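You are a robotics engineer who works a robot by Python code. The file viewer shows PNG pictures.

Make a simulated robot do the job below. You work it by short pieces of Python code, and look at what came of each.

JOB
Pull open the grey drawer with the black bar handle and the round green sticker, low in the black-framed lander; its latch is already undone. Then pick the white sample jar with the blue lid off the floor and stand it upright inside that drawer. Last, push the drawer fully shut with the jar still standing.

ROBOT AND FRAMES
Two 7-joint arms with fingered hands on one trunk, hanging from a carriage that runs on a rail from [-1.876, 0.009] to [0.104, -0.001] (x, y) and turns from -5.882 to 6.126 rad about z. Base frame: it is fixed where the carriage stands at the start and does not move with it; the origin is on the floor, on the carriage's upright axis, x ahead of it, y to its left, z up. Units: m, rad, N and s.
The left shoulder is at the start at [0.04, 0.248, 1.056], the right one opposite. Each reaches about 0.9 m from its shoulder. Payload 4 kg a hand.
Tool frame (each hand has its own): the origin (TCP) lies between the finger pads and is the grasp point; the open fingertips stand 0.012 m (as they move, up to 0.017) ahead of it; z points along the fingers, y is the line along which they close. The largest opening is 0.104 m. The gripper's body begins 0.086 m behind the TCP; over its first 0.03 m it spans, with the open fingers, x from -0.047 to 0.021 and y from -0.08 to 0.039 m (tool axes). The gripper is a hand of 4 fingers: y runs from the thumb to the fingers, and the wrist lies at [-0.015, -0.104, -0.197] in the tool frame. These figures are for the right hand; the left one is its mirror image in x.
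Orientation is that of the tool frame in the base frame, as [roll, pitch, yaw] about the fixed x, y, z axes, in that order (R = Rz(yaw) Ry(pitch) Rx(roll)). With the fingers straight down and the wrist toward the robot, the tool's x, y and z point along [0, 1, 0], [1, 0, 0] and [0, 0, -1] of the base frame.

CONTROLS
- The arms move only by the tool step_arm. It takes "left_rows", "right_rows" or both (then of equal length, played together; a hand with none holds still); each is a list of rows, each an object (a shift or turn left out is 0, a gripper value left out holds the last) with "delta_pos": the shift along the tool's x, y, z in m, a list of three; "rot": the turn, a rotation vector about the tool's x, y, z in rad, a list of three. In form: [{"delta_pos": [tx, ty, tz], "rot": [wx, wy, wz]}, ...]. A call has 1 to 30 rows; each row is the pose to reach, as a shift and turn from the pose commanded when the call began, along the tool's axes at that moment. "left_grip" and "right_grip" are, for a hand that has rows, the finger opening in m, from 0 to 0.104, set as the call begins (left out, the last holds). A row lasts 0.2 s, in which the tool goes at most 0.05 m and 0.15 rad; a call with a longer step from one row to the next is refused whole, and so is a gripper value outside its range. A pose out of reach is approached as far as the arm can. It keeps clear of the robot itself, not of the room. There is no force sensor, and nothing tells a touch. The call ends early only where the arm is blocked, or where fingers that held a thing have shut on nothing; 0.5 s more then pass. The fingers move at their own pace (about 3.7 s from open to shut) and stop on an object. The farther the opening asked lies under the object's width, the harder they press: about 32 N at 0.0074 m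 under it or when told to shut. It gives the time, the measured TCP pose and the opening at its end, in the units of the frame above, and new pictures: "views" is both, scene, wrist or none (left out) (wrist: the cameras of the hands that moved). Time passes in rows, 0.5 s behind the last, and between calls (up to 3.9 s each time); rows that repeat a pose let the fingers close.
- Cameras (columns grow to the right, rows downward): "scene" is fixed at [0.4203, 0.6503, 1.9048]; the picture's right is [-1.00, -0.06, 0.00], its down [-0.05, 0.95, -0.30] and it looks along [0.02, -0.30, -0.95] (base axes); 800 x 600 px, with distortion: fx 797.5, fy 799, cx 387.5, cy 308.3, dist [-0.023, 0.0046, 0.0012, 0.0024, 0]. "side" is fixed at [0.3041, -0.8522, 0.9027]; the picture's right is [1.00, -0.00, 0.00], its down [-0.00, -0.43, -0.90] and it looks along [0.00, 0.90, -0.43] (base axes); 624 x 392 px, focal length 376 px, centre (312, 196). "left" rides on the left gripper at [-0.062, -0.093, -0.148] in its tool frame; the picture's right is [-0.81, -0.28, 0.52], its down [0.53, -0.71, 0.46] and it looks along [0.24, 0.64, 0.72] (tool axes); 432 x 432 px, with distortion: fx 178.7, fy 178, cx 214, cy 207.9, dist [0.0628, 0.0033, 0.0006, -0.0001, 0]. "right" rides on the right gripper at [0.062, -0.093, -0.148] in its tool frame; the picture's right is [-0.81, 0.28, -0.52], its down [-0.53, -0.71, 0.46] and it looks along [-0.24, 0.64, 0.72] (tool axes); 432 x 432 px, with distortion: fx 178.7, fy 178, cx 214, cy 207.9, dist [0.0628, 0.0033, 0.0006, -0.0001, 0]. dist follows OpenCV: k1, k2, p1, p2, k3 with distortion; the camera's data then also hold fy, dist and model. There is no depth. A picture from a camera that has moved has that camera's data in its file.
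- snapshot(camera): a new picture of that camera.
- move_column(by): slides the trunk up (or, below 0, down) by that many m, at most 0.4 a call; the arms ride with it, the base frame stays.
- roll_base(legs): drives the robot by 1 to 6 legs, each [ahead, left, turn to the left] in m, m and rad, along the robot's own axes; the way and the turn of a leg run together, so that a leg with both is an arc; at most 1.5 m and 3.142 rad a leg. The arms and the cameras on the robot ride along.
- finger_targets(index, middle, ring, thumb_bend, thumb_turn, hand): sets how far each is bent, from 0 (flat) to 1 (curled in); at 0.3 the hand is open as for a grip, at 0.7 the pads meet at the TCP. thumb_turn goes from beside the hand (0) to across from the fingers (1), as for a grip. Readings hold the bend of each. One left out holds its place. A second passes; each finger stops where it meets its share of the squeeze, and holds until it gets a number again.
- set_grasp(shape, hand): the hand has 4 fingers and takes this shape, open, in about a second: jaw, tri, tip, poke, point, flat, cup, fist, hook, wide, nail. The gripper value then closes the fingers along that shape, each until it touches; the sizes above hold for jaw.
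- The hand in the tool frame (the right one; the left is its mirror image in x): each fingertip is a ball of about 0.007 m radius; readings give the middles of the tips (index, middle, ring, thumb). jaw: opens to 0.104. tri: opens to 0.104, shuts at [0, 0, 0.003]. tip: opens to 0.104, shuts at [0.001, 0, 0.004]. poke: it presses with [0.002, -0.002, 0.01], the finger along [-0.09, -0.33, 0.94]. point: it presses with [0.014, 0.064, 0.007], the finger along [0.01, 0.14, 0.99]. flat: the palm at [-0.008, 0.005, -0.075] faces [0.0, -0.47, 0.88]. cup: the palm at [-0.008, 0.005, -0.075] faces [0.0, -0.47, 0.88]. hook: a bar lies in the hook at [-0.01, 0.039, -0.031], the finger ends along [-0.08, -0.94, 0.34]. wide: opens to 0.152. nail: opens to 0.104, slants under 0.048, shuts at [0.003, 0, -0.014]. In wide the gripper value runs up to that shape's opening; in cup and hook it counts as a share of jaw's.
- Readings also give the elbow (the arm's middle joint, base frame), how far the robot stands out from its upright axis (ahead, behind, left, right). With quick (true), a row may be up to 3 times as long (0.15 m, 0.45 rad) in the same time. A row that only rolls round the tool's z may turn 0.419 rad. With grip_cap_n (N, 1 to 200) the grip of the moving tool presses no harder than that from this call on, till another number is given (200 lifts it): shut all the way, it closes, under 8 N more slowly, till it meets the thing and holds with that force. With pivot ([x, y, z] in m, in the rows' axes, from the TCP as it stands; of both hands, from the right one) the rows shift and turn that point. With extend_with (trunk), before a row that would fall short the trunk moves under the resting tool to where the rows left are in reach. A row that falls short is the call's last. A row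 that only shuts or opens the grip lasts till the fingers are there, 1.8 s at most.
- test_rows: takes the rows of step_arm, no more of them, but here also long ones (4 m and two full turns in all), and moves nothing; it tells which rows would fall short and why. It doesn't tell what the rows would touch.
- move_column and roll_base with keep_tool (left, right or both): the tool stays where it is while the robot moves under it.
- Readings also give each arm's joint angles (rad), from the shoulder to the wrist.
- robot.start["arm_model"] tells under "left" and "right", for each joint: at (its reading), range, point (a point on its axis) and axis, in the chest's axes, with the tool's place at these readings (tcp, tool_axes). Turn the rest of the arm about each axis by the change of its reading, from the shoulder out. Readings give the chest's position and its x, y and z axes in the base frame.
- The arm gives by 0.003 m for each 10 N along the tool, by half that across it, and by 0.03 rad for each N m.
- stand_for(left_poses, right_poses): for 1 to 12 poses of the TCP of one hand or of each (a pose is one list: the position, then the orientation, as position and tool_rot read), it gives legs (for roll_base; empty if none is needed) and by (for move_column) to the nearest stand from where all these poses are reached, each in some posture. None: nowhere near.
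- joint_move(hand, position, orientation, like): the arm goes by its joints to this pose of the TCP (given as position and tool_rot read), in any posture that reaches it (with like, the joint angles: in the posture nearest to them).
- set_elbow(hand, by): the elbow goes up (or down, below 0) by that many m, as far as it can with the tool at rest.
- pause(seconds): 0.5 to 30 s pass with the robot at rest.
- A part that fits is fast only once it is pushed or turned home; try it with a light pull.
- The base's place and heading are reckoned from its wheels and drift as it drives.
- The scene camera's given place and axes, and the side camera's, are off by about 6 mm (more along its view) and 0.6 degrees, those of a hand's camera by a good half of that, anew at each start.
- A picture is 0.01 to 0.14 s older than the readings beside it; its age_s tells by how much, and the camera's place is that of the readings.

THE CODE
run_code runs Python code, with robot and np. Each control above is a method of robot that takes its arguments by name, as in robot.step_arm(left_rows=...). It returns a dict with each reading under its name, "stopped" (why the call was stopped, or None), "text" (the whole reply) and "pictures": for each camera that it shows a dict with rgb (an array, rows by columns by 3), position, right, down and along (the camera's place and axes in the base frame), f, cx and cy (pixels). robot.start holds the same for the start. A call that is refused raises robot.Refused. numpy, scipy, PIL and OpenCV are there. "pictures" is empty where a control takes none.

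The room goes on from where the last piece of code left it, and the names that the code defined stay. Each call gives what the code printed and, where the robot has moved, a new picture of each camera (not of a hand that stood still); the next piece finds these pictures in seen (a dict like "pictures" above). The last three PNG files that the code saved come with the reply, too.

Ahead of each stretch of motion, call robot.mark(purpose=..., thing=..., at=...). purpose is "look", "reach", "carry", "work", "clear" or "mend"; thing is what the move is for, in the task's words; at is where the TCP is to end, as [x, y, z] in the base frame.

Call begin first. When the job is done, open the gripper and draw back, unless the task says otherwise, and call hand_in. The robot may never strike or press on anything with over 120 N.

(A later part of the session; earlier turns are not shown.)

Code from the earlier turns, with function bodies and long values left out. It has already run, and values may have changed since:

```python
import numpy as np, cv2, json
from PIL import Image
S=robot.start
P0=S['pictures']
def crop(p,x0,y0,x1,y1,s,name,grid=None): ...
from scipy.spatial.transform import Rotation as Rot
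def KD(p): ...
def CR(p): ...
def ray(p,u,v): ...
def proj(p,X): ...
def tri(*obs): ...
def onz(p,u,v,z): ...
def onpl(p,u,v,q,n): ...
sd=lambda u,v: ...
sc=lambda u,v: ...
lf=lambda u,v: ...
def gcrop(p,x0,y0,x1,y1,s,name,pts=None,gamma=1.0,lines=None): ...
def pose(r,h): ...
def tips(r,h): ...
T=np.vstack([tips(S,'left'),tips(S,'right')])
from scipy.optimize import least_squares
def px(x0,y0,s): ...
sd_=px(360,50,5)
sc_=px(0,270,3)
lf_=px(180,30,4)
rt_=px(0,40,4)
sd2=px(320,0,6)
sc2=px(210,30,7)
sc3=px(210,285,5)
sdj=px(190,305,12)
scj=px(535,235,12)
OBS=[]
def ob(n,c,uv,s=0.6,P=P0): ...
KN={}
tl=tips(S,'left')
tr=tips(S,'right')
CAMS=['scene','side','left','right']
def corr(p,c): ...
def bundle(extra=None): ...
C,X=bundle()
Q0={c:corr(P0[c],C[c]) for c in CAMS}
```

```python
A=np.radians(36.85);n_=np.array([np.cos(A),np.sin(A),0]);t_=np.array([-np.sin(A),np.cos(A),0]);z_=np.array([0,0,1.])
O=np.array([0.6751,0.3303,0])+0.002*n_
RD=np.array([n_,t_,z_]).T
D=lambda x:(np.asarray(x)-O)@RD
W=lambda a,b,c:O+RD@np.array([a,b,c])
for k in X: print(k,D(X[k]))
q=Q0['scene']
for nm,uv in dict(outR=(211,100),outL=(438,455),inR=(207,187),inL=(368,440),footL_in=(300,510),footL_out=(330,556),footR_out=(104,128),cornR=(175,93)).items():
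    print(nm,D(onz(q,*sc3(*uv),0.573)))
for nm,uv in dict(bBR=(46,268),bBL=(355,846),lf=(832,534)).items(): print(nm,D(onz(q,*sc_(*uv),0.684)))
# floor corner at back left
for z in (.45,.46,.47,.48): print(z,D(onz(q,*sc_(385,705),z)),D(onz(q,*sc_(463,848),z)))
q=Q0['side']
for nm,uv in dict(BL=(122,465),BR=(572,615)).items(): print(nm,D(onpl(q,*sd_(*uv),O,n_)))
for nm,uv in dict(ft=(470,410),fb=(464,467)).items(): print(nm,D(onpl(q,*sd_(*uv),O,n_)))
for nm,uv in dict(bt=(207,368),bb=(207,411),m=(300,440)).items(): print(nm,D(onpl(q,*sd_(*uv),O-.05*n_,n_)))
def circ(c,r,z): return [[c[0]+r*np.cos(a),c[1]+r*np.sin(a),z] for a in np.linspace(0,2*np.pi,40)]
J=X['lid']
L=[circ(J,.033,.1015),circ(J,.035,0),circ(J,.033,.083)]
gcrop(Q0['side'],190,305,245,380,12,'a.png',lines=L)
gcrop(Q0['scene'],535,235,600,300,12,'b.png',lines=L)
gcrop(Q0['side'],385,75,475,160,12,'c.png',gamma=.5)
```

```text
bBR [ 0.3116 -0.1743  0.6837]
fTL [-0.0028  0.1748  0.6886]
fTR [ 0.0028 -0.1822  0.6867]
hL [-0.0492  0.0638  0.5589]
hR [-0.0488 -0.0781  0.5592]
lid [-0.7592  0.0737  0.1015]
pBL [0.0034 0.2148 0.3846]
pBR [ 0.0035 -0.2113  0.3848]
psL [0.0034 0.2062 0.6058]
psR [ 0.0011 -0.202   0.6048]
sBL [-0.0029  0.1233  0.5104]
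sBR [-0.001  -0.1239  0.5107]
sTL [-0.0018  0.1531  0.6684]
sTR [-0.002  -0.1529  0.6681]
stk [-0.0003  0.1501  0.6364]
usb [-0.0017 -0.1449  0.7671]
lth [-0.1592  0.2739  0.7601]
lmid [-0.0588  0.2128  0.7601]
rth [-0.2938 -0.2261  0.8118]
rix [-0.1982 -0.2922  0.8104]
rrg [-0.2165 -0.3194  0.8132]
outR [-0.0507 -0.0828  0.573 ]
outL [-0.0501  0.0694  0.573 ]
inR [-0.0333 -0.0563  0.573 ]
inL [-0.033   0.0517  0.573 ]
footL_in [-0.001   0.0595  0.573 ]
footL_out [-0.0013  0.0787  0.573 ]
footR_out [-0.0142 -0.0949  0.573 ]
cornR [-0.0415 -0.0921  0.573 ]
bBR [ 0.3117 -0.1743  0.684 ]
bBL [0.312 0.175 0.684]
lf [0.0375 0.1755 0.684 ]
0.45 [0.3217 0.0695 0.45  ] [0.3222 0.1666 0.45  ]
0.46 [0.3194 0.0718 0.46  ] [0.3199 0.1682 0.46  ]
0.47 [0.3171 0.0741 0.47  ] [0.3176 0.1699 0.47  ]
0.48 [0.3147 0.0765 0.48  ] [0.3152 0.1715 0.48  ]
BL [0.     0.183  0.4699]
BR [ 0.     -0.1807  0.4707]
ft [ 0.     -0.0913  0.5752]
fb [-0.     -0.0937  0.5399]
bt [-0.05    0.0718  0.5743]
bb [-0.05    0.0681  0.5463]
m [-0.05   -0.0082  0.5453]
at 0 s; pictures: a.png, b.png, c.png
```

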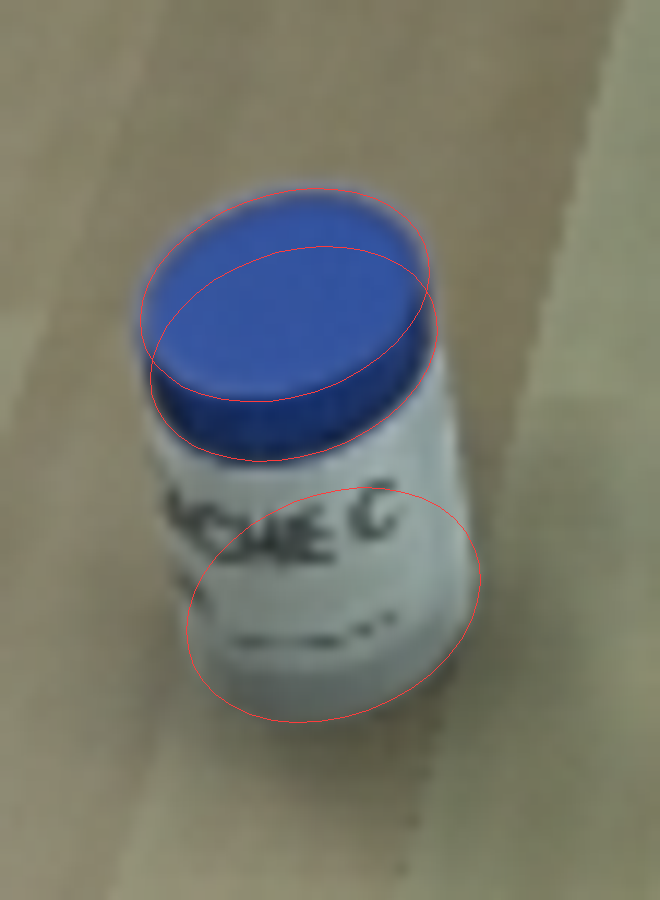

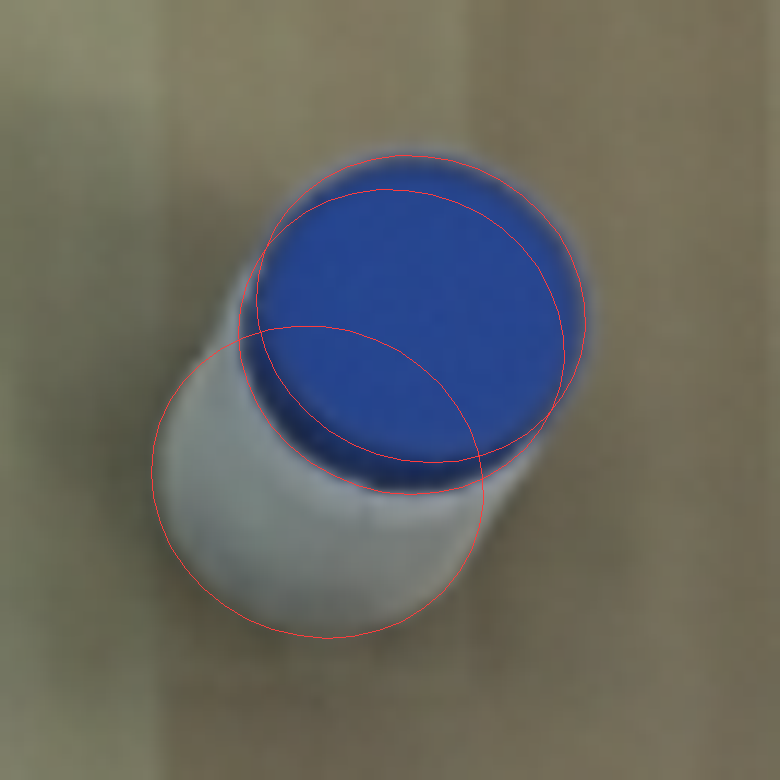

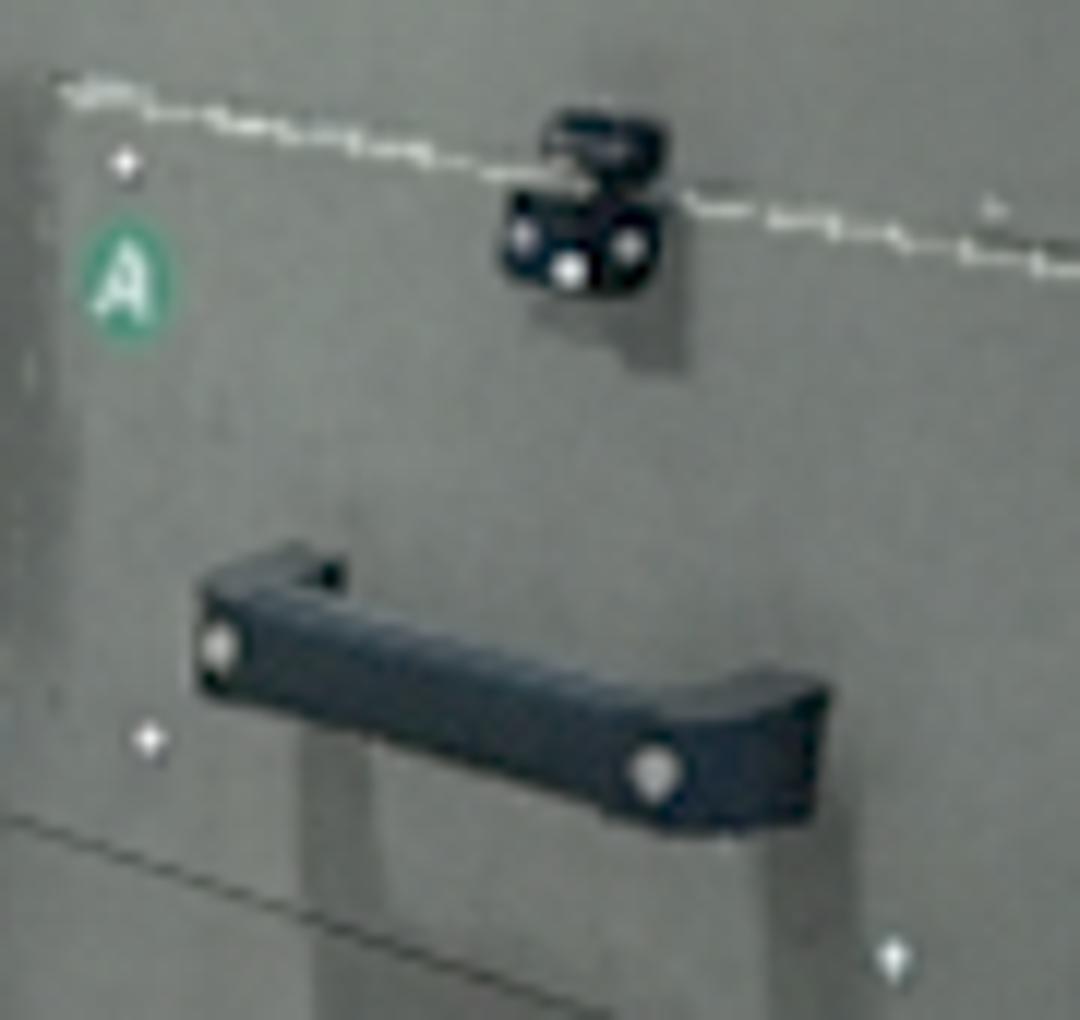

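```python
AM=S['arm_model']
def fk(h,q,chest=np.array([0,0,1.0557]),yaw=0.):
    m=AM[h];R=np.eye(3);p=np.zeros(3);pts=[]
    for i in range(7):
        a=np.array(m['axis'][i]);a=a/np.linalg.norm(a);c=np.array(m['point'][i])
        pts.append(R@c+p)
        Ri=Rot.from_rotvec(a*(q[i]-m['at'][i])).as_matrix()
        p=p+R@(c-Ri@c);R=R@Ri
    Rz=Rot.from_euler('z',yaw).as_matrix()
    return Rz@(R@np.array(m['tcp'])+p)+chest,Rz@R@np.array(m['tool_axes']).T,np.array(pts)@Rz.T+chest
def ik(h,p,R,q0,chest,yaw,w=0.01):
    rg=np.array(AM[h]['range'])
    def f(q):
        a,b,_=fk(h,q,chest,yaw)
        return np.r_[a-p,.3*Rot.from_matrix(b@R.T).as_rotvec(),w*(q-q0)]
    s=least_squares(f,np.clip(q0,rg[:,0]+.021,rg[:,1]-.021),bounds=(rg[:,0]+.02,rg[:,1]-.02))
    return s.x,np.linalg.norm(s.fun[:6])
def Rdown(phi):
    y=np.array([np.cos(phi),np.sin(phi),0]);z=-z_;return np.array([np.cross(y,z),y,z]).T
def Rh(tilt):
    z=n_*np.cos(tilt)-z_*np.sin(tilt);y=z_*np.cos(tilt)+n_*np.sin(tilt);return np.array([np.cross(y,z),y,z]).T
def interp(p0,R0,p1,R1,s): return p0+(p1-p0)*s,R0@Rot.from_rotvec(Rot.from_matrix(R0.T@R1).as_rotvec()*s).as_matrix()
def follow(h,q,wps,chest,yaw,N=8):
    q=np.array(q);p,R,_=fk(h,q,chest,yaw)
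    for p1,R1 in wps:
        em=0
        for s in np.linspace(0,1,N+1)[1:]:
            q,e=ik(h,*interp(p,R,p1,R1,s),q,chest,yaw);em=max(em,e)
        p,R=p1,R1;pts=fk(h,q,chest,yaw)[2]
        print(np.round(p,3),'q',np.round(q,2),'err %.4f'%em,'elb',np.round(D(pts[3]),2),'wr',np.round(D(pts[5]),2))
    return q
ch=np.array([0,0,1.0557-.175])
for yaw in (0,.2,.3):
  for tl_ in (20,35):
    print('yaw',yaw,'tilt',tl_)
    Rr=Rh(np.radians(tl_))
    follow('right',S['right_joint angles'],[(W(-.11,0,.58),Rr),(W(-.04,0,.559),Rr),(W(-.27,0,.559),Rr)],ch,yaw)
  Rl=Rdown(A-np.pi/2)
  follow('left',S['left_joint angles'],[(np.array([.2,.25,.3]),Rdown(-.6)),(np.array([J[0],J[1],.15]),Rl),(np.array([J[0],J[1],.07]),Rl),(np.array([.2,.25,.4]),Rl),(W(-.25,.3,.8),Rl),(W(-.1,0.02,.8),Rl),(W(-.1,0.02,.55),Rl)],ch,yaw)
```

```text
yaw 0 tilt 20
[0.589 0.266 0.58 ] q [ 1.9  -0.38 -2.37  1.45 -2.84  1.13 -0.72] err 0.1675 elb [-0.54 -0.14  0.95] wr [-0.35  0.03  0.71]
[0.645 0.308 0.559] q [ 1.74 -0.38 -2.32  1.14 -2.84  0.86 -0.91] err 0.1889 elb [-0.54 -0.14  0.91] wr [-0.28  0.01  0.72]
[0.461 0.17  0.559] q [ 2.   -0.38 -2.4   1.95 -2.84  1.6  -0.5 ] err 0.1833 elb [-0.55 -0.14  0.98] wr [-0.5   0.04  0.68]
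yaw 0 tilt 35
[0.589 0.266 0.58 ] q [ 1.83 -0.38 -2.36  1.33 -2.84  0.93 -0.84] err 0.1070 elb [-0.54 -0.14  0.93] wr [-0.32  0.02  0.71]
[0.645 0.308 0.559] q [ 1.6  -0.38 -2.24  0.93 -2.84  0.61 -1.15] err 0.1223 elb [-0.54 -0.14  0.87] wr [-0.25 -0.01  0.71]
[0.461 0.17  0.559] q [ 1.99 -0.38 -2.4   1.91 -2.84  1.4  -0.57] err 0.1189 elb [-0.55 -0.14  0.98] wr [-0.48  0.04  0.68]
[0.2  0.25 0.3 ] q [-0.92  0.42 -0.01  2.07  0.7  -0.55 -0.68] err 0.0001 elb [-0.65  0.55  0.68] wr [-0.45  0.32  0.5 ]
[ 0.025 -0.065  0.15 ] q [-0.76 -0.13 -0.47  1.27  0.22 -0.11 -0.98] err 0.0002 elb [-0.75  0.39  0.63] wr [-0.74  0.18  0.35]
[ 0.025 -0.065  0.07 ] q [-0.43 -0.14 -0.61  0.71  0.31  0.17 -0.83] err 0.0002 elb [-0.68  0.33  0.58] wr [-0.74  0.18  0.27]
[0.2  0.25 0.4 ] q [-1.05  0.81  0.11  2.35  0.91 -0.66 -0.68] err 0.0005 elb [-0.56  0.61  0.74] wr [-0.42  0.32  0.6 ]
[0.297 0.422 0.8  ] q [-0.84  1.11  1.42  2.22  2.03 -1.63 -0.56] err 0.0175 elb [-0.44  0.61  0.8 ] wr [-0.24  0.4   1.  ]
[0.585 0.288 0.8  ] q [-1.09  2.09  1.24  1.56  2.1  -1.09 -0.51] err 0.0001 elb [-0.26  0.43  0.96] wr [-0.09  0.12  1.  ]
[0.585 0.288 0.55 ] q [-1.13  2.33  0.53  1.55  2.73 -0.43 -1.12] err 0.0011 elb [-0.25  0.36  0.96] wr [-0.09  0.12  0.75]
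yaw 0.2 tilt 20
[0.589 0.266 0.58 ] q [ 1.85 -0.38 -2.55  1.48 -2.84  1.4  -0.53] err 0.1230 elb [-0.49 -0.1   0.94] wr [-0.34  0.05  0.66]
[0.645 0.308 0.559] q [ 1.72 -0.38 -2.55  1.18 -2.84  1.15 -0.64] err 0.1411 elb [-0.49 -0.1   0.9 ] wr [-0.28  0.04  0.66]
[0.461 0.17  0.559] q [ 1.89 -0.38 -2.55  1.96 -2.84  1.84 -0.38] err 0.1370 elb [-0.49 -0.1   0.95] wr [-0.5   0.05  0.63]
yaw 0.2 tilt 35
[0.589 0.266 0.58 ] q [ 1.85 -0.38 -2.55  1.43 -2.84  1.19 -0.6 ] err 0.0769 elb [-0.49 -0.1   0.94] wr [-0.33  0.05  0.66]
[0.645 0.308 0.559] q [ 1.67 -0.38 -2.55  1.06 -2.84  0.92 -0.74] err 0.0861 elb [-0.48 -0.1   0.89] wr [-0.25  0.04  0.66]
[0.461 0.17  0.559] q [ 1.95 -0.38 -2.55  1.98 -2.84  1.63 -0.41] err 0.0853 elb [-0.5  -0.1   0.97] wr [-0.49  0.05  0.64]
[0.2  0.25 0.3 ] q [-0.7   0.49 -0.16  2.02  0.69 -0.69 -0.69] err 0.0001 elb [-0.68  0.55  0.64] wr [-0.45  0.32  0.5 ]
[ 0.025 -0.065  0.15 ] q [-0.7  -0.03 -0.59  1.28  0.2  -0.2  -0.95] err 0.0002 elb [-0.78  0.4   0.62] wr [-0.74  0.18  0.35]
[ 0.025 -0.065  0.07 ] q [-0.38 -0.07 -0.78  0.74  0.34  0.09 -0.84] err 0.0002 elb [-0.71  0.35  0.57] wr [-0.74  0.18  0.27]
[0.2  0.25 0.4 ] q [-0.66  0.9  -0.18  2.28  0.93 -0.8  -0.67] err 0.0005 elb [-0.58  0.62  0.7 ] wr [-0.42  0.32  0.6 ]
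[0.297 0.422 0.8  ] q [-0.37  1.4   0.8   2.12  2.04 -1.49 -0.58] err 0.0002 elb [-0.45  0.64  0.84] wr [-0.24  0.4   1.  ]
[0.585 0.288 0.8  ] q [-1.    2.51  0.97  1.33  2.49 -0.96 -0.75] err 0.0002 elb [-0.31  0.4   1.02] wr [-0.09  0.12  1.  ]
[0.585 0.288 0.55 ] q [-1.13  2.55  0.58  1.54  2.84 -0.4  -1.18] err 0.0458 elb [-0.29  0.39  0.98] wr [-0.12  0.16  0.77]
yaw 0.3 tilt 20
[0.589 0.266 0.58 ] q [ 1.8  -0.34 -2.55  1.49 -2.84  1.52 -0.55] err 0.1188 elb [-0.46 -0.09  0.92] wr [-0.34  0.08  0.64]
[0.645 0.308 0.559] q [ 1.65 -0.36 -2.55  1.13 -2.84  1.26 -0.67] err 0.1331 elb [-0.46 -0.08  0.88] wr [-0.27  0.08  0.64]
[0.461 0.17  0.559] q [ 1.83 -0.37 -2.55  1.96 -2.84  1.96 -0.41] err 0.1307 elb [-0.47 -0.08  0.93] wr [-0.5   0.08  0.62]
yaw 0.3 tilt 35
[0.589 0.266 0.58 ] q [ 1.85 -0.27 -2.55  1.52 -2.84  1.27 -0.6 ] err 0.0778 elb [-0.47 -0.11  0.94] wr [-0.33  0.05  0.66]
[0.645 0.308 0.559] q [ 1.68 -0.3  -2.55  1.13 -2.84  1.02 -0.73] err 0.0850 elb [-0.46 -0.1   0.89] wr [-0.25  0.05  0.65]
[0.461 0.17  0.559] q [ 1.9  -0.3  -2.55  2.02 -2.84  1.73 -0.44] err 0.0852 elb [-0.47 -0.1   0.96] wr [-0.49  0.06  0.64]
[0.2  0.25 0.3 ] q [-0.58  0.5  -0.25  1.99  0.69 -0.75 -0.71] err 0.0001 elb [-0.69  0.55  0.62] wr [-0.45  0.32  0.5 ]
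[ 0.025 -0.065  0.15 ] q [-0.66  0.02 -0.67  1.29  0.21 -0.24 -0.96] err 0.0001 elb [-0.79  0.41  0.61] wr [-0.74  0.18  0.35]
[ 0.025 -0.065  0.07 ] q [-0.35 -0.04 -0.89  0.75  0.39  0.05 -0.86] err 0.0002 elb [-0.72  0.36  0.57] wr [-0.74  0.18  0.27]
[0.2  0.25 0.4 ] q [-0.46  0.89 -0.33  2.24  0.95 -0.88 -0.69] err 0.0005 elb [-0.6   0.61  0.68] wr [-0.42  0.33  0.6 ]
[0.297 0.422 0.8  ] q [-0.05  1.72  0.3   2.05  2.25 -1.23 -0.74] err 0.0010 elb [-0.48  0.65  0.94] wr [-0.24  0.4   1.  ]
[0.585 0.288 0.8  ] q [-1.13  2.55  1.19  1.32  2.35 -0.98 -0.7 ] err 0.0207 elb [-0.32  0.42  0.99] wr [-0.1   0.14  0.99]
[0.585 0.288 0.55 ] q [-1.13  2.55  0.66  1.6   2.73 -0.37 -1.12] err 0.0847 elb [-0.32  0.43  0.98] wr [-0.14  0.19  0.78]
at 0 s; pictures: none, as the robot has not moved
```

```python
Rl=Rdown(A-np.pi/2)
for dz in (-.175,0):
 ch=np.array([0,0,1.0557+dz])
 for tl_ in (15,30,45):
    print('dz',dz,'tilt',tl_)
    Rr=Rh(np.radians(tl_))
    q=follow('left',S['left_joint angles'],[(W(-.11,0,.6),Rr),(W(-.04,-.015,.559),Rr),(W(-.27,-.015,.559),Rr),(W(-.33,-.015,.58),Rr)],ch,0)
    if dz<0:
        q=follow('left',q,[(np.array([J[0],J[1],.16]),Rl),(np.array([J[0],J[1],.07]),Rl)],ch,0,N=20)
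def rows_from(p0,R0,poses):
    return [dict(delta_pos=(R0.T@(p-p0)).tolist(),rot=Rot.from_matrix(R0.T@R).as_rotvec().tolist()) for p,R in poses]
p0,R0=pose(S,'left');Rr=Rh(np.radians(30))
r=robot.test_rows(left_rows=rows_from(p0,R0,[(W(-.11,0,.6),Rr),(W(-.04,-.015,.559),Rr),(W(-.27,-.015,.559),Rr),(W(-.33,-.015,.58),Rr)]))
print(r)
eul=lambda R:Rot.from_matrix(R).as_euler('xyz').tolist()
r=robot.stand_for(left_poses=[list(p)+eul(R) for p,R in [(W(-.04,-.015,.559),Rr),(W(-.27,-.015,.559),Rr),(np.array([J[0],J[1],.07]),Rl),(W(-.1,.02,.55),Rl)]])
print(r)
```

```text
dz -0.175 tilt 15
[0.589 0.266 0.6  ] q [-0.01  0.02 -0.29  1.66 -1.97 -0.95  1.76] err 0.0016 elb [-0.54  0.3   0.56] wr [-0.33  0.02  0.55]
[0.654 0.296 0.559] q [ 0.2   0.06 -0.27  1.31 -1.99 -0.99  1.95] err 0.0001 elb [-0.48  0.27  0.57] wr [-0.26 -0.    0.51]
[0.47  0.158 0.559] q [-0.25 -0.05 -0.53  1.7  -2.17 -1.22  1.79] err 0.0001 elb [-0.62  0.32  0.56] wr [-0.49 -0.    0.51]
[0.422 0.122 0.58 ] q [-0.35 -0.08 -0.63  1.79 -2.25 -1.27  1.73] err 0.0000 elb [-0.66  0.33  0.57] wr [-0.55 -0.    0.53]
[ 0.025 -0.065  0.16 ] q [-0.56  0.15 -0.92  1.32 -0.95 -0.31  0.67] err 0.0012 elb [-0.67  0.43  0.6 ] wr [-0.74  0.18  0.36]
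[ 0.025 -0.065  0.07 ] q [-0.29 -0.02 -1.09  0.72 -1.82 -0.3   1.79] err 0.0011 elb [-0.64  0.34  0.57] wr [-0.74  0.18  0.27]
dz -0.175 tilt 30
[0.589 0.266 0.6  ] q [-0.01  0.02 -0.29  1.82 -1.53 -0.93  1.36] err 0.0005 elb [-0.54  0.3   0.56] wr [-0.33  0.02  0.61]
[0.654 0.296 0.559] q [ 0.17  0.06 -0.26  1.51 -1.56 -0.89  1.55] err 0.0000 elb [-0.49  0.27  0.57] wr [-0.26  0.    0.57]
[0.47  0.158 0.559] q [-0.26 -0.03 -0.58  1.88 -1.83 -1.17  1.51] err 0.0001 elb [-0.62  0.33  0.56] wr [-0.49 -0.    0.57]
[0.422 0.122 0.58 ] q [-0.35 -0.06 -0.7   1.95 -1.92 -1.25  1.47] err 0.0000 elb [-0.65  0.34  0.57] wr [-0.55 -0.    0.59]
[ 0.025 -0.065  0.16 ] q [-0.45  0.21 -1.09  1.32 -0.96 -0.4   0.85] err 0.0002 elb [-0.64  0.43  0.58] wr [-0.74  0.18  0.36]
[ 0.025 -0.065  0.07 ] q [-0.24  0.   -1.21  0.71 -1.67 -0.35  1.76] err 0.0003 elb [-0.63  0.33  0.56] wr [-0.74  0.18  0.27]
dz -0.175 tilt 45
[0.589 0.266 0.6  ] q [ 0.08  0.1  -0.34  1.92 -1.07 -1.13  1.06] err 0.0003 elb [-0.5   0.3   0.56] wr [-0.32  0.02  0.67]
[0.654 0.296 0.559] q [ 0.22  0.12 -0.29  1.63 -1.06 -1.01  1.2 ] err 0.0000 elb [-0.46  0.28  0.57] wr [-0.25  0.    0.62]
[0.47  0.158 0.559] q [-0.18  0.03 -0.63  2.02 -1.43 -1.3   1.23] err 0.0000 elb [-0.59  0.33  0.56] wr [-0.48  0.    0.62]
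[0.422 0.122 0.58 ] q [-0.26 -0.   -0.76  2.09 -1.54 -1.38  1.21] err 0.0000 elb [-0.62  0.33  0.56] wr [-0.54  0.    0.65]
[ 0.025 -0.065  0.16 ] q [-0.34  0.26 -1.26  1.32 -0.94 -0.5   1.  ] err 0.0001 elb [-0.6   0.42  0.57] wr [-0.74  0.18  0.36]
[ 0.025 -0.065  0.07 ] q [-0.19  0.02 -1.35  0.71 -1.53 -0.4   1.76] err 0.0002 elb [-0.62  0.33  0.56] wr [-0.74  0.18  0.27]
dz 0 tilt 15
[0.589 0.266 0.6  ] q [ 0.15 -0.3   0.23  0.94  0.3   1.1  -0.62] err 0.0035 elb [-0.55  0.2   0.75] wr [-0.33  0.02  0.55]
[0.654 0.296 0.559] q [ 0.58 -0.13  0.28  0.18  0.33  1.35 -0.5 ] err 0.0168 elb [-0.42  0.17  0.8 ] wr [-0.26  0.01  0.53]
[0.47  0.158 0.559] q [-0.08 -0.38  0.01  0.9   0.37  1.38 -0.69] err 0.0070 elb [-0.63  0.21  0.75] wr [-0.49  0.    0.51]
[0.422 0.122 0.58 ] q [-0.24 -0.38 -0.17  1.07  0.44  1.41 -0.79] err 0.0001 elb [-0.67  0.24  0.76] wr [-0.55 -0.    0.53]
dz 0 tilt 30
[0.589 0.266 0.6  ] q [ 0.04 -0.03 -0.26  1.25 -1.94 -0.98  1.99] err 0.0020 elb [-0.54  0.28  0.73] wr [-0.33  0.02  0.61]
[0.654 0.296 0.559] q [ 0.34 -0.01 -0.28  0.74 -1.97 -1.04  2.25] err 0.0002 elb [-0.46  0.22  0.76] wr [-0.26  0.    0.57]
[0.47  0.158 0.559] q [-0.17 -0.14 -0.44  1.25 -2.08 -1.24  2.06] err 0.0002 elb [-0.62  0.28  0.74] wr [-0.49 -0.    0.57]
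[0.422 0.122 0.58 ] q [-0.3  -0.17 -0.51  1.36 -2.13 -1.29  2.  ] err 0.0000 elb [-0.65  0.3   0.74] wr [-0.55 -0.    0.59]
dz 0 tilt 45
[0.589 0.266 0.6  ] q [-0.   -0.06 -0.2   1.46 -1.53 -0.85  1.58] err 0.0007 elb [-0.55  0.28  0.73] wr [-0.32  0.02  0.67]
[0.654 0.296 0.559] q [ 0.25 -0.01 -0.2   1.05 -1.59 -0.82  1.81] err 0.0001 elb [-0.48  0.24  0.75] wr [-0.25  0.    0.62]
[0.47  0.158 0.559] q [-0.24 -0.13 -0.43  1.49 -1.76 -1.08  1.77] err 0.0001 elb [-0.63  0.3   0.74] wr [-0.48 -0.    0.62]
[0.422 0.122 0.58 ] q [-0.36 -0.16 -0.52  1.59 -1.83 -1.15  1.74] err 0.0000 elb [-0.67  0.31  0.75] wr [-0.54 -0.    0.65]
{'stopped': None, 'text': 'every row is in reach\nleft fingertips at the last pose, as now bent (base frame): [[0.45, 0.136, 0.629], [0.441, 0.151, 0.63], [0.429, 0.163, 0.633], [0.399, 0.106, 0.529]]', 'every row is in reach': '', 'left fingertips at the last pose, as now bent (base frame)': [[0.45, 0.136, 0.629], [0.441, 0.151, 0.63], [0.429, 0.163, 0.633], [0.399, 0.106, 0.529]], 'pictures': {}}
{'stopped': None, 'text': 'legs: None\nby: None', 'legs': None, 'by': None, 'pictures': {}}
at 0 s; pictures: scene, side
```

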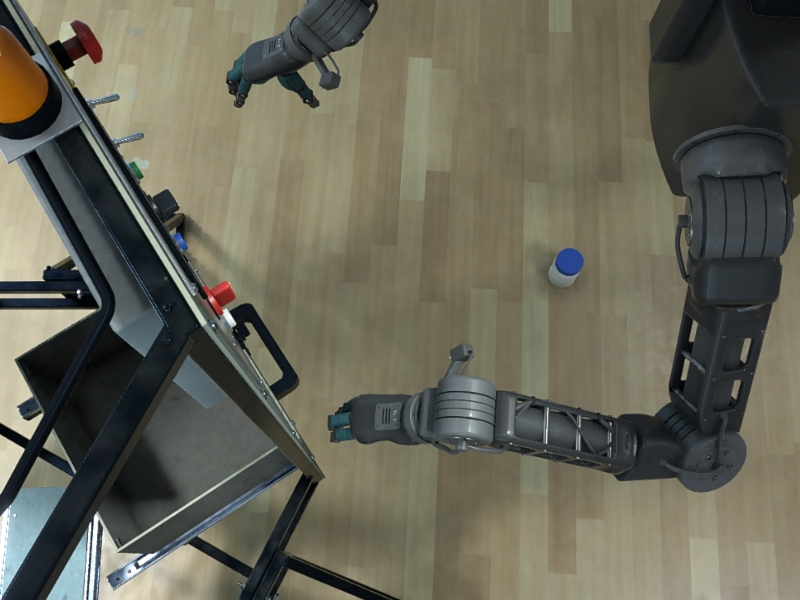

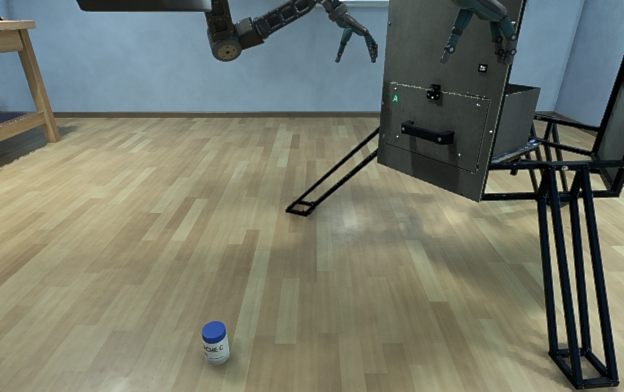

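```python
for zz in (.06,.075,.09):
  for ph in (-30,-53,-75,-90):
    R=Rdown(np.radians(ph))
    r=robot.stand_for(left_poses=[[J[0],J[1],zz]+eul(R)])
    print('L jar',zz,ph,r['legs'],r['by'])
for ph in (0,45,90):
    r=robot.stand_for(right_poses=[[J[0],J[1],.07]+eul(Rdown(np.radians(ph)))])
    print('R jar',ph,r['legs'],r['by'])
for ph in (-30,-53):
    R=Rdown(np.radians(ph))
    r=robot.stand_for(left_poses=[list(W(-.1,.02,.55))+eul(R),list(W(-.1,.02,.8))+eul(R)])
    print('L place',ph,r['legs'],r['by'])
r=robot.test_rows(left_rows=rows_from(p0,R0,[(W(-.11,0,.6),Rr),(W(-.04,-.015,.559),Rr),(W(-.33,-.015,.58),Rr),(np.array([J[0],J[1],.16+.175]),Rl),(np.array([J[0],J[1],.09+.175]),Rl),(np.array([J[0],J[1],.07+.175]),Rl),(np.array([J[0],J[1],.06+.175]),Rl),(np.array([J[0],J[1],.05+.175]),Rl)]))
print(r['text'])
```

```text
L jar 0.06 -30 None None
L jar 0.06 -53 None None
L jar 0.06 -75 None None
L jar 0.06 -90 None None
L jar 0.075 -30 None None
L jar 0.075 -53 None None
L jar 0.075 -75 None None
L jar 0.075 -90 None None
L jar 0.09 -30 None None
L jar 0.09 -53 None None
L jar 0.09 -75 None None
L jar 0.09 -90 None None
R jar 0 None None
R jar 45 None None
R jar 90 None None
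L place -30 [] -0.1
L place -53 [[0.0693, -0.0004, 0.0]] 0.0
every row is in reach
left fingertips at the last pose, as now bent (base frame): [[0.054, -0.114, 0.223], [0.068, -0.105, 0.222], [0.083, -0.096, 0.226], [-0.011, -0.017, 0.224]]
at 0 s; pictures: scene, side
```

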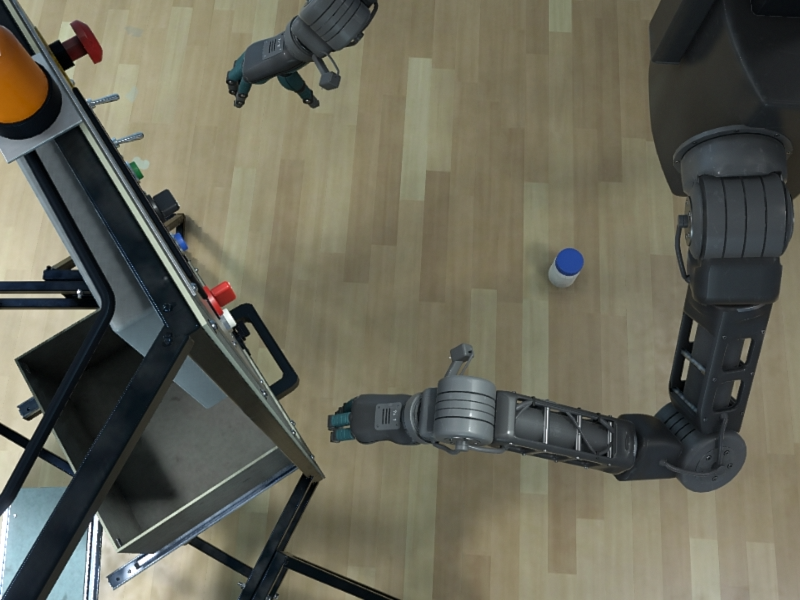

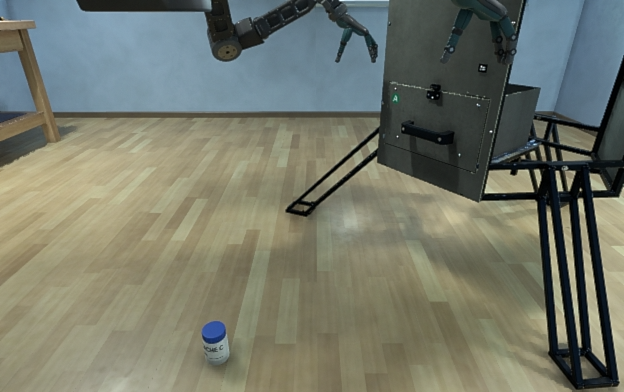

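```python
for dz in (0,.05,.1):
  for ph in (-40,-53):
    R=Rdown(np.radians(ph))
    r=robot.test_rows(left_rows=rows_from(p0,R0,[(W(-.11,0,.6),Rr),(W(-.33,-.015,.58),Rr),(np.array([J[0],J[1],.16+.175]),Rl),(np.array([J[0],J[1],.07+.175]),Rl),
      (W(-.6,.15,.4+dz),R),(W(-.33,.2,.8+dz),R),(W(-.1,.04,.8+dz),R),(W(-.1,.04,.7+dz),R),(W(-.1,.04,.55+dz),R),(W(-.1,.04,.75+dz),R),(W(-.33,0,.72+dz),Rh(1.)),(W(-.3,0,.56+dz),Rr),(W(-.04,0,.56+dz),Rr)]))
    print(dz,ph,r['text'])
r=robot.test_rows(left_rows=rows_from(p0,R0,[(W(-.11,0,.6),Rr),(W(-.33,-.015,.58),Rr)]+[(np.array([J[0],J[1],z+.175]),Rl) for z in (.16,.07,.05,.04,.03,.02,.01,0,-.01,-.02,-.03,-.05)]))
print(r['text'])
```

```text
0 -40 left hand would fall short: row 6, 7 (row 6: joint 4 at its end (1 is at the shoulder); short by 0.236 m and 0.0 rad; another posture of the arm reaches the last pose; with extend_with the robot looks for a place from which the rows are in reach)
left fingertips at the last pose, as now bent (base frame): [[0.673, 0.322, 0.609], [0.664, 0.337, 0.609], [0.652, 0.349, 0.612], [0.622, 0.291, 0.508]]
0 -53 left hand would fall short: row 6, 7 (row 6: joint 4 at its end (1 is at the shoulder); short by 0.218 m and 0.0 rad; another posture of the arm reaches the last pose; with extend_with the robot looks for a place from which the rows are in reach)
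left fingertips at the last pose, as now bent (base frame): [[0.673, 0.322, 0.609], [0.664, 0.337, 0.609], [0.652, 0.349, 0.612], [0.622, 0.291, 0.508]]
0.05 -40 left hand would fall short: row 6, 7 (row 6: joint 4 at its end (1 is at the shoulder); short by 0.308 m and 0.0 rad; another posture of the arm reaches the last pose; with extend_with the robot looks for a place from which the rows are in reach)
left fingertips at the last pose, as now bent (base frame): [[0.673, 0.322, 0.659], [0.664, 0.337, 0.659], [0.652, 0.349, 0.662], [0.622, 0.291, 0.558]]
0.05 -53 left hand would fall short: row 6, 7 (row 6: joint 4 at its end (1 is at the shoulder); short by 0.3 m and 0.0 rad; another posture of the arm reaches the last pose; with extend_with the robot looks for a place from which the rows are in reach)
left fingertips at the last pose, as now bent (base frame): [[0.673, 0.322, 0.659], [0.664, 0.337, 0.659], [0.652, 0.349, 0.662], [0.622, 0.291, 0.558]]
0.1 -40 left hand would fall short: row 6, 7, 8, 9 (row 6: joint 4 at its end (1 is at the shoulder); short by 0.373 m and 0.0 rad; another posture of the arm reaches the last pose; with extend_with the robot looks for a place from which the rows are in reach)
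left fingertips at the last pose, as now bent (base frame): [[0.673, 0.322, 0.709], [0.664, 0.337, 0.709], [0.652, 0.349, 0.712], [0.622, 0.292, 0.608]]
0.1 -53 left hand would fall short: row 6, 7, 8 (row 6: joint 4 at its end (1 is at the shoulder); short by 0.369 m and 0.0 rad; another posture of the arm reaches the last pose; with extend_with the robot looks for a place from which the rows are in reach)
left fingertips at the last pose, as now bent (base frame): [[0.673, 0.322, 0.709], [0.664, 0.337, 0.709], [0.652, 0.349, 0.712], [0.622, 0.292, 0.608]]
left hand would fall short: row 6, 7, 8, 9, 10, 11, 12, 13, 14 (row 6: the arm is stretched; short by 0.006 m and 0.0 rad; the last pose is in reach with the trunk moved by -0.15 m; with extend_with the robot looks for a place from which the rows are in reach)
left fingertips at the last pose, as now bent (base frame): [[0.054, -0.115, 0.123], [0.068, -0.105, 0.122], [0.083, -0.096, 0.126], [-0.011, -0.017, 0.124]]
at 0 s; pictures: scene, side
```

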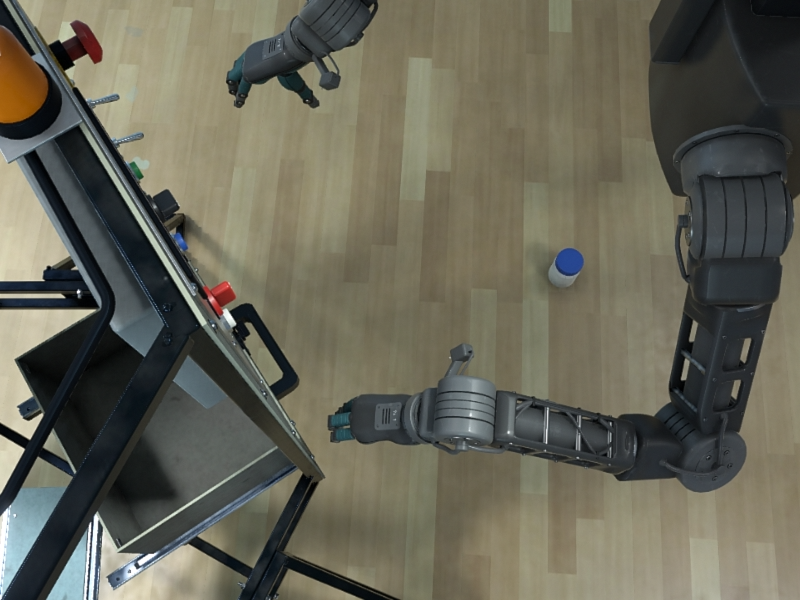

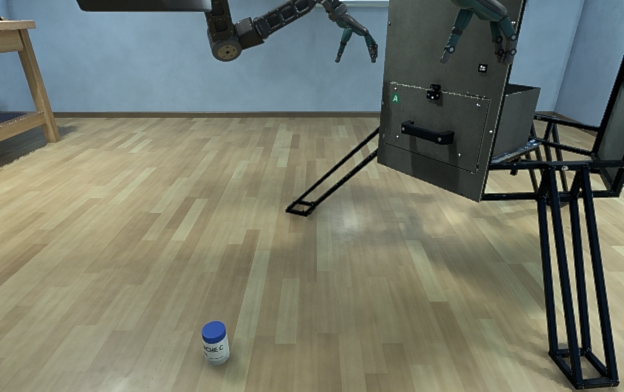

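```python
from scipy.interpolate import CubicSpline, PchipInterpolator
from scipy.spatial.transform import RotationSpline, Slerp
def path(p0,R0,wps,vp=.042,vr=.125,ramp=2.0,kind='pchip'):
    P=np.array([p0]+[w[0] for w in wps]);Rs=[R0]+[w[1] for w in wps]
    RV=np.array([Rot.from_matrix(R0.T@R).as_rotvec() for R in Rs])
    d=[max(np.linalg.norm(P[i+1]-P[i])/vp,Rot.from_matrix(Rs[i].T@Rs[i+1]).magnitude()/vr,1e-6) for i in range(len(wps))]
    u=np.r_[0,np.cumsum(d)];uu=np.linspace(0,u[-1],600)
    PD=P@RD
    F=(lambda y:PchipInterpolator(u,y)) if kind=='pchip' else (lambda y:CubicSpline(u,y,bc_type='natural'))
    fp=F(PD);fr=F(RV)
    pp=fp(uu);rr=Rot.from_rotvec(fr(uu))
    c=np.r_[0,np.cumsum(np.maximum(np.linalg.norm(np.diff(pp,axis=0),axis=1)/vp,(rr[:-1].inv()*rr[1:]).magnitude()/vr))]
    N=int(np.ceil(c[-1]+ramp))
    k=np.arange(N)+.5;v=np.minimum(1,np.minimum(k,N-k)/max(ramp,1e-6));s=np.cumsum(v)/v.sum()*c[-1]
    us=np.interp(s,c,uu)
    return [(RD@fp(x),R0@Rot.from_rotvec(fr(x)).as_matrix()) for x in us]
CMD={}
def show(r):
    p,R=pose(r,'left')
    print('t',r['t'],'stopped',r['stopped'],'\n pos',p,'D',D(p),'err D',(p-CMD['p'])@RD,'rot err',Rot.from_matrix(CMD['R'].T@R).as_rotvec(),'w',r['left_gripper_width'])
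    print(' q',r['left_joint angles'],'elbow D',D(r['left_elbow']),'chest',r['chest position'],'right',r['right_position'])
def go(poses,grip=None,**kw):
    global last
    a=dict(left_rows=rows_from(CMD['p'],CMD['R'],poses),**kw)
    if grip is not None:a['left_grip']=grip
    r=robot.step_arm(**a);CMD['p'],CMD['R']=poses[-1];last=r;show(r)
    if r['stopped']: print(r['text'])
    return r
def test(poses):
    t=robot.test_rows(left_rows=rows_from(CMD['p'],CMD['R'],poses))['text'];print(t.split('\n')[0]);return t.startswith('every')
Rg=Rh(np.radians(25))
bar=W(-.042,-.018,.559)
pg=bar+.005*Rg[:,2]
pre=pg-.075*Rg[:,2]
robot.mark(purpose='reach',thing='black bar handle of the grey drawer',at=pg.tolist())
r=robot.move_column(by=-.175)
CMD['p'],CMD['R']=pose(r,'left');show(r);print(r['text'])
ps=path(CMD['p'],CMD['R'],[(W(-.128,.10,.592),interp(CMD['p'],CMD['R'],pre,Rg,.55)[1]),(pre,Rg)],kind='cubic')
print(len(ps))
if test(ps+[(pg,Rg),(pg-.25*n_,Rg)]) and not r['stopped']:
    r=go(ps,grip=.056)
```

```text
t 2.7 stopped None 
 pos [0.4435 0.4556 0.5895] D [-0.1122  0.2392  0.5895] err D [0. 0. 0.] rot err [0. 0. 0.] w 0.1037
 q [-0.222, 0.717, 0.449, 2.121, 0.812, -1.393, 0.066] elbow D [-0.4476  0.5081  0.6455] chest [0.0, 0.0006, 0.8801] right [0.6355, -0.0278, 0.6403]
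t: 2.7
left_position: [0.4435, 0.4556, 0.5895]
left_tool_rot: [3.141, -0.001, 1.571]
left_gripper_width: 0.1037
left_shape: jaw
left_bend: [0.3, 0.3, 0.3, 0.3, 0.97]
left_fingertips: [[-0.0062, 0.0578, 0.0034], [0.0106, 0.058, 0.0042], [0.0286, 0.0599, -0.0003], [-0.0003, -0.0584, 0.0024]]
left_joint angles: [-0.222, 0.717, 0.449, 2.121, 0.812, -1.393, 0.066]
left_elbow: [0.0138, 0.4696, 0.6455]
right_position: [0.6355, -0.0278, 0.6403]
right_tool_rot: [-3.14, 0.0, 1.571]
right_gripper_width: 0.1038
right_shape: jaw
right_bend: [0.3, 0.3, 0.3, 0.3, 0.97]
right_fingertips: [[0.0053, 0.0578, 0.0033], [-0.0104, 0.0591, 0.004], [-0.0275, 0.0594, 0.0005], [0.0009, -0.0584, 0.0021]]
right_joint angles: [1.393, 0.387, -1.456, 1.51, -2.327, 1.33, -1.97]
right_elbow: [0.3461, -0.3416, 0.8292]
trunk travel left (down, up): [-0.003, 0.76]
robot x, y, heading: [-0.0004, 0.0003, -0.007]
stands out: [0.712, 0.094, 0.55, 0.413]
chest position: [0.0, 0.0006, 0.8801]
chest axes: [[1.0, 0.0, 0.0001], [0.0, 1.0, 0.0], [-0.0001, 0.0, 1.0]]
13
every row is in reach
t 5.8 stopped None 
 pos [0.6033 0.2546 0.588 ] D [-0.1049 -0.0175  0.588 ] err D [ 0.0006  0.0005 -0.0006] rot err [-0.0001  0.0002 -0.0045] w 0.0553
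 q [0.096, 0.159, -0.456, 1.681, -1.553, -1.098, 1.539] elbow D [-0.4902  0.3077  0.564 ] chest [-0.0003, 0.0006, 0.8804] right [0.6362, -0.0257, 0.6393]
at 6 s; pictures: scene, right, left, side
```

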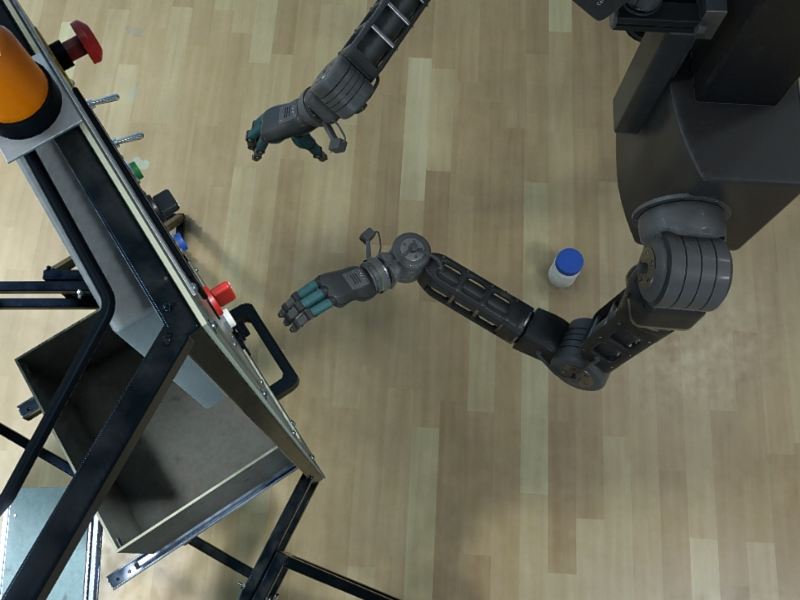

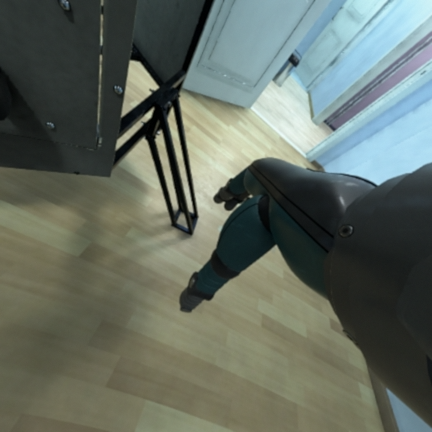

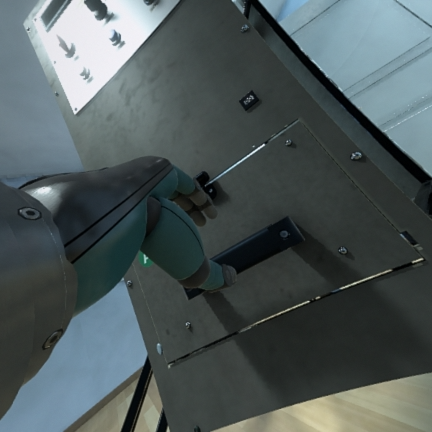

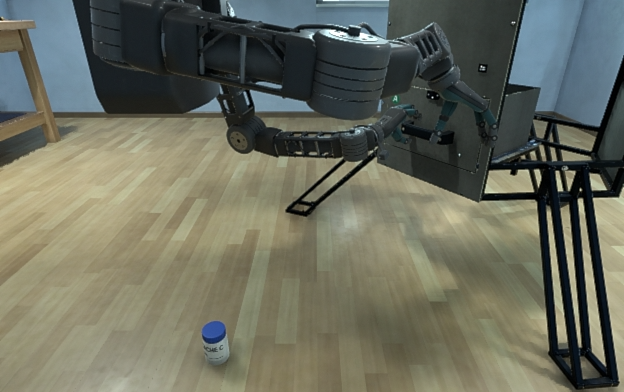

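```python
P1=dict(seen);r1=last
Q1={c:corr(P1[c],C[c]) for c in P1}
seg=lambda a,b,N=12:[a+(b-a)*s for s in np.linspace(0,1,N)]
L=[seg(W(-.05,-.083,z),W(-.05,.07,z)) for z in (.545,.573)]
pts=[X[k] for k in ('hR','hL','sTR','sBR','sBL','psR','psL','fTR','usb')]+list(tips(last,'left'))
gcrop(Q1['left'],120,80,432,380,4,'a.png',pts,.6,L)
gcrop(Q1['side'],370,80,470,160,10,'b.png',pts,.6,L)
gcrop(Q1['scene'],220,260,360,410,7,'c.png',pts,.6,L)
print(last['left_fingertips'])
```

```text
[[-0.006, 0.0343, 0.0038], [0.0114, 0.0347, 0.0042], [0.0263, 0.0364, 0.0009], [-0.0002, -0.0361, 0.0033]]
at 6 s; pictures: a.png, b.png, c.png
```

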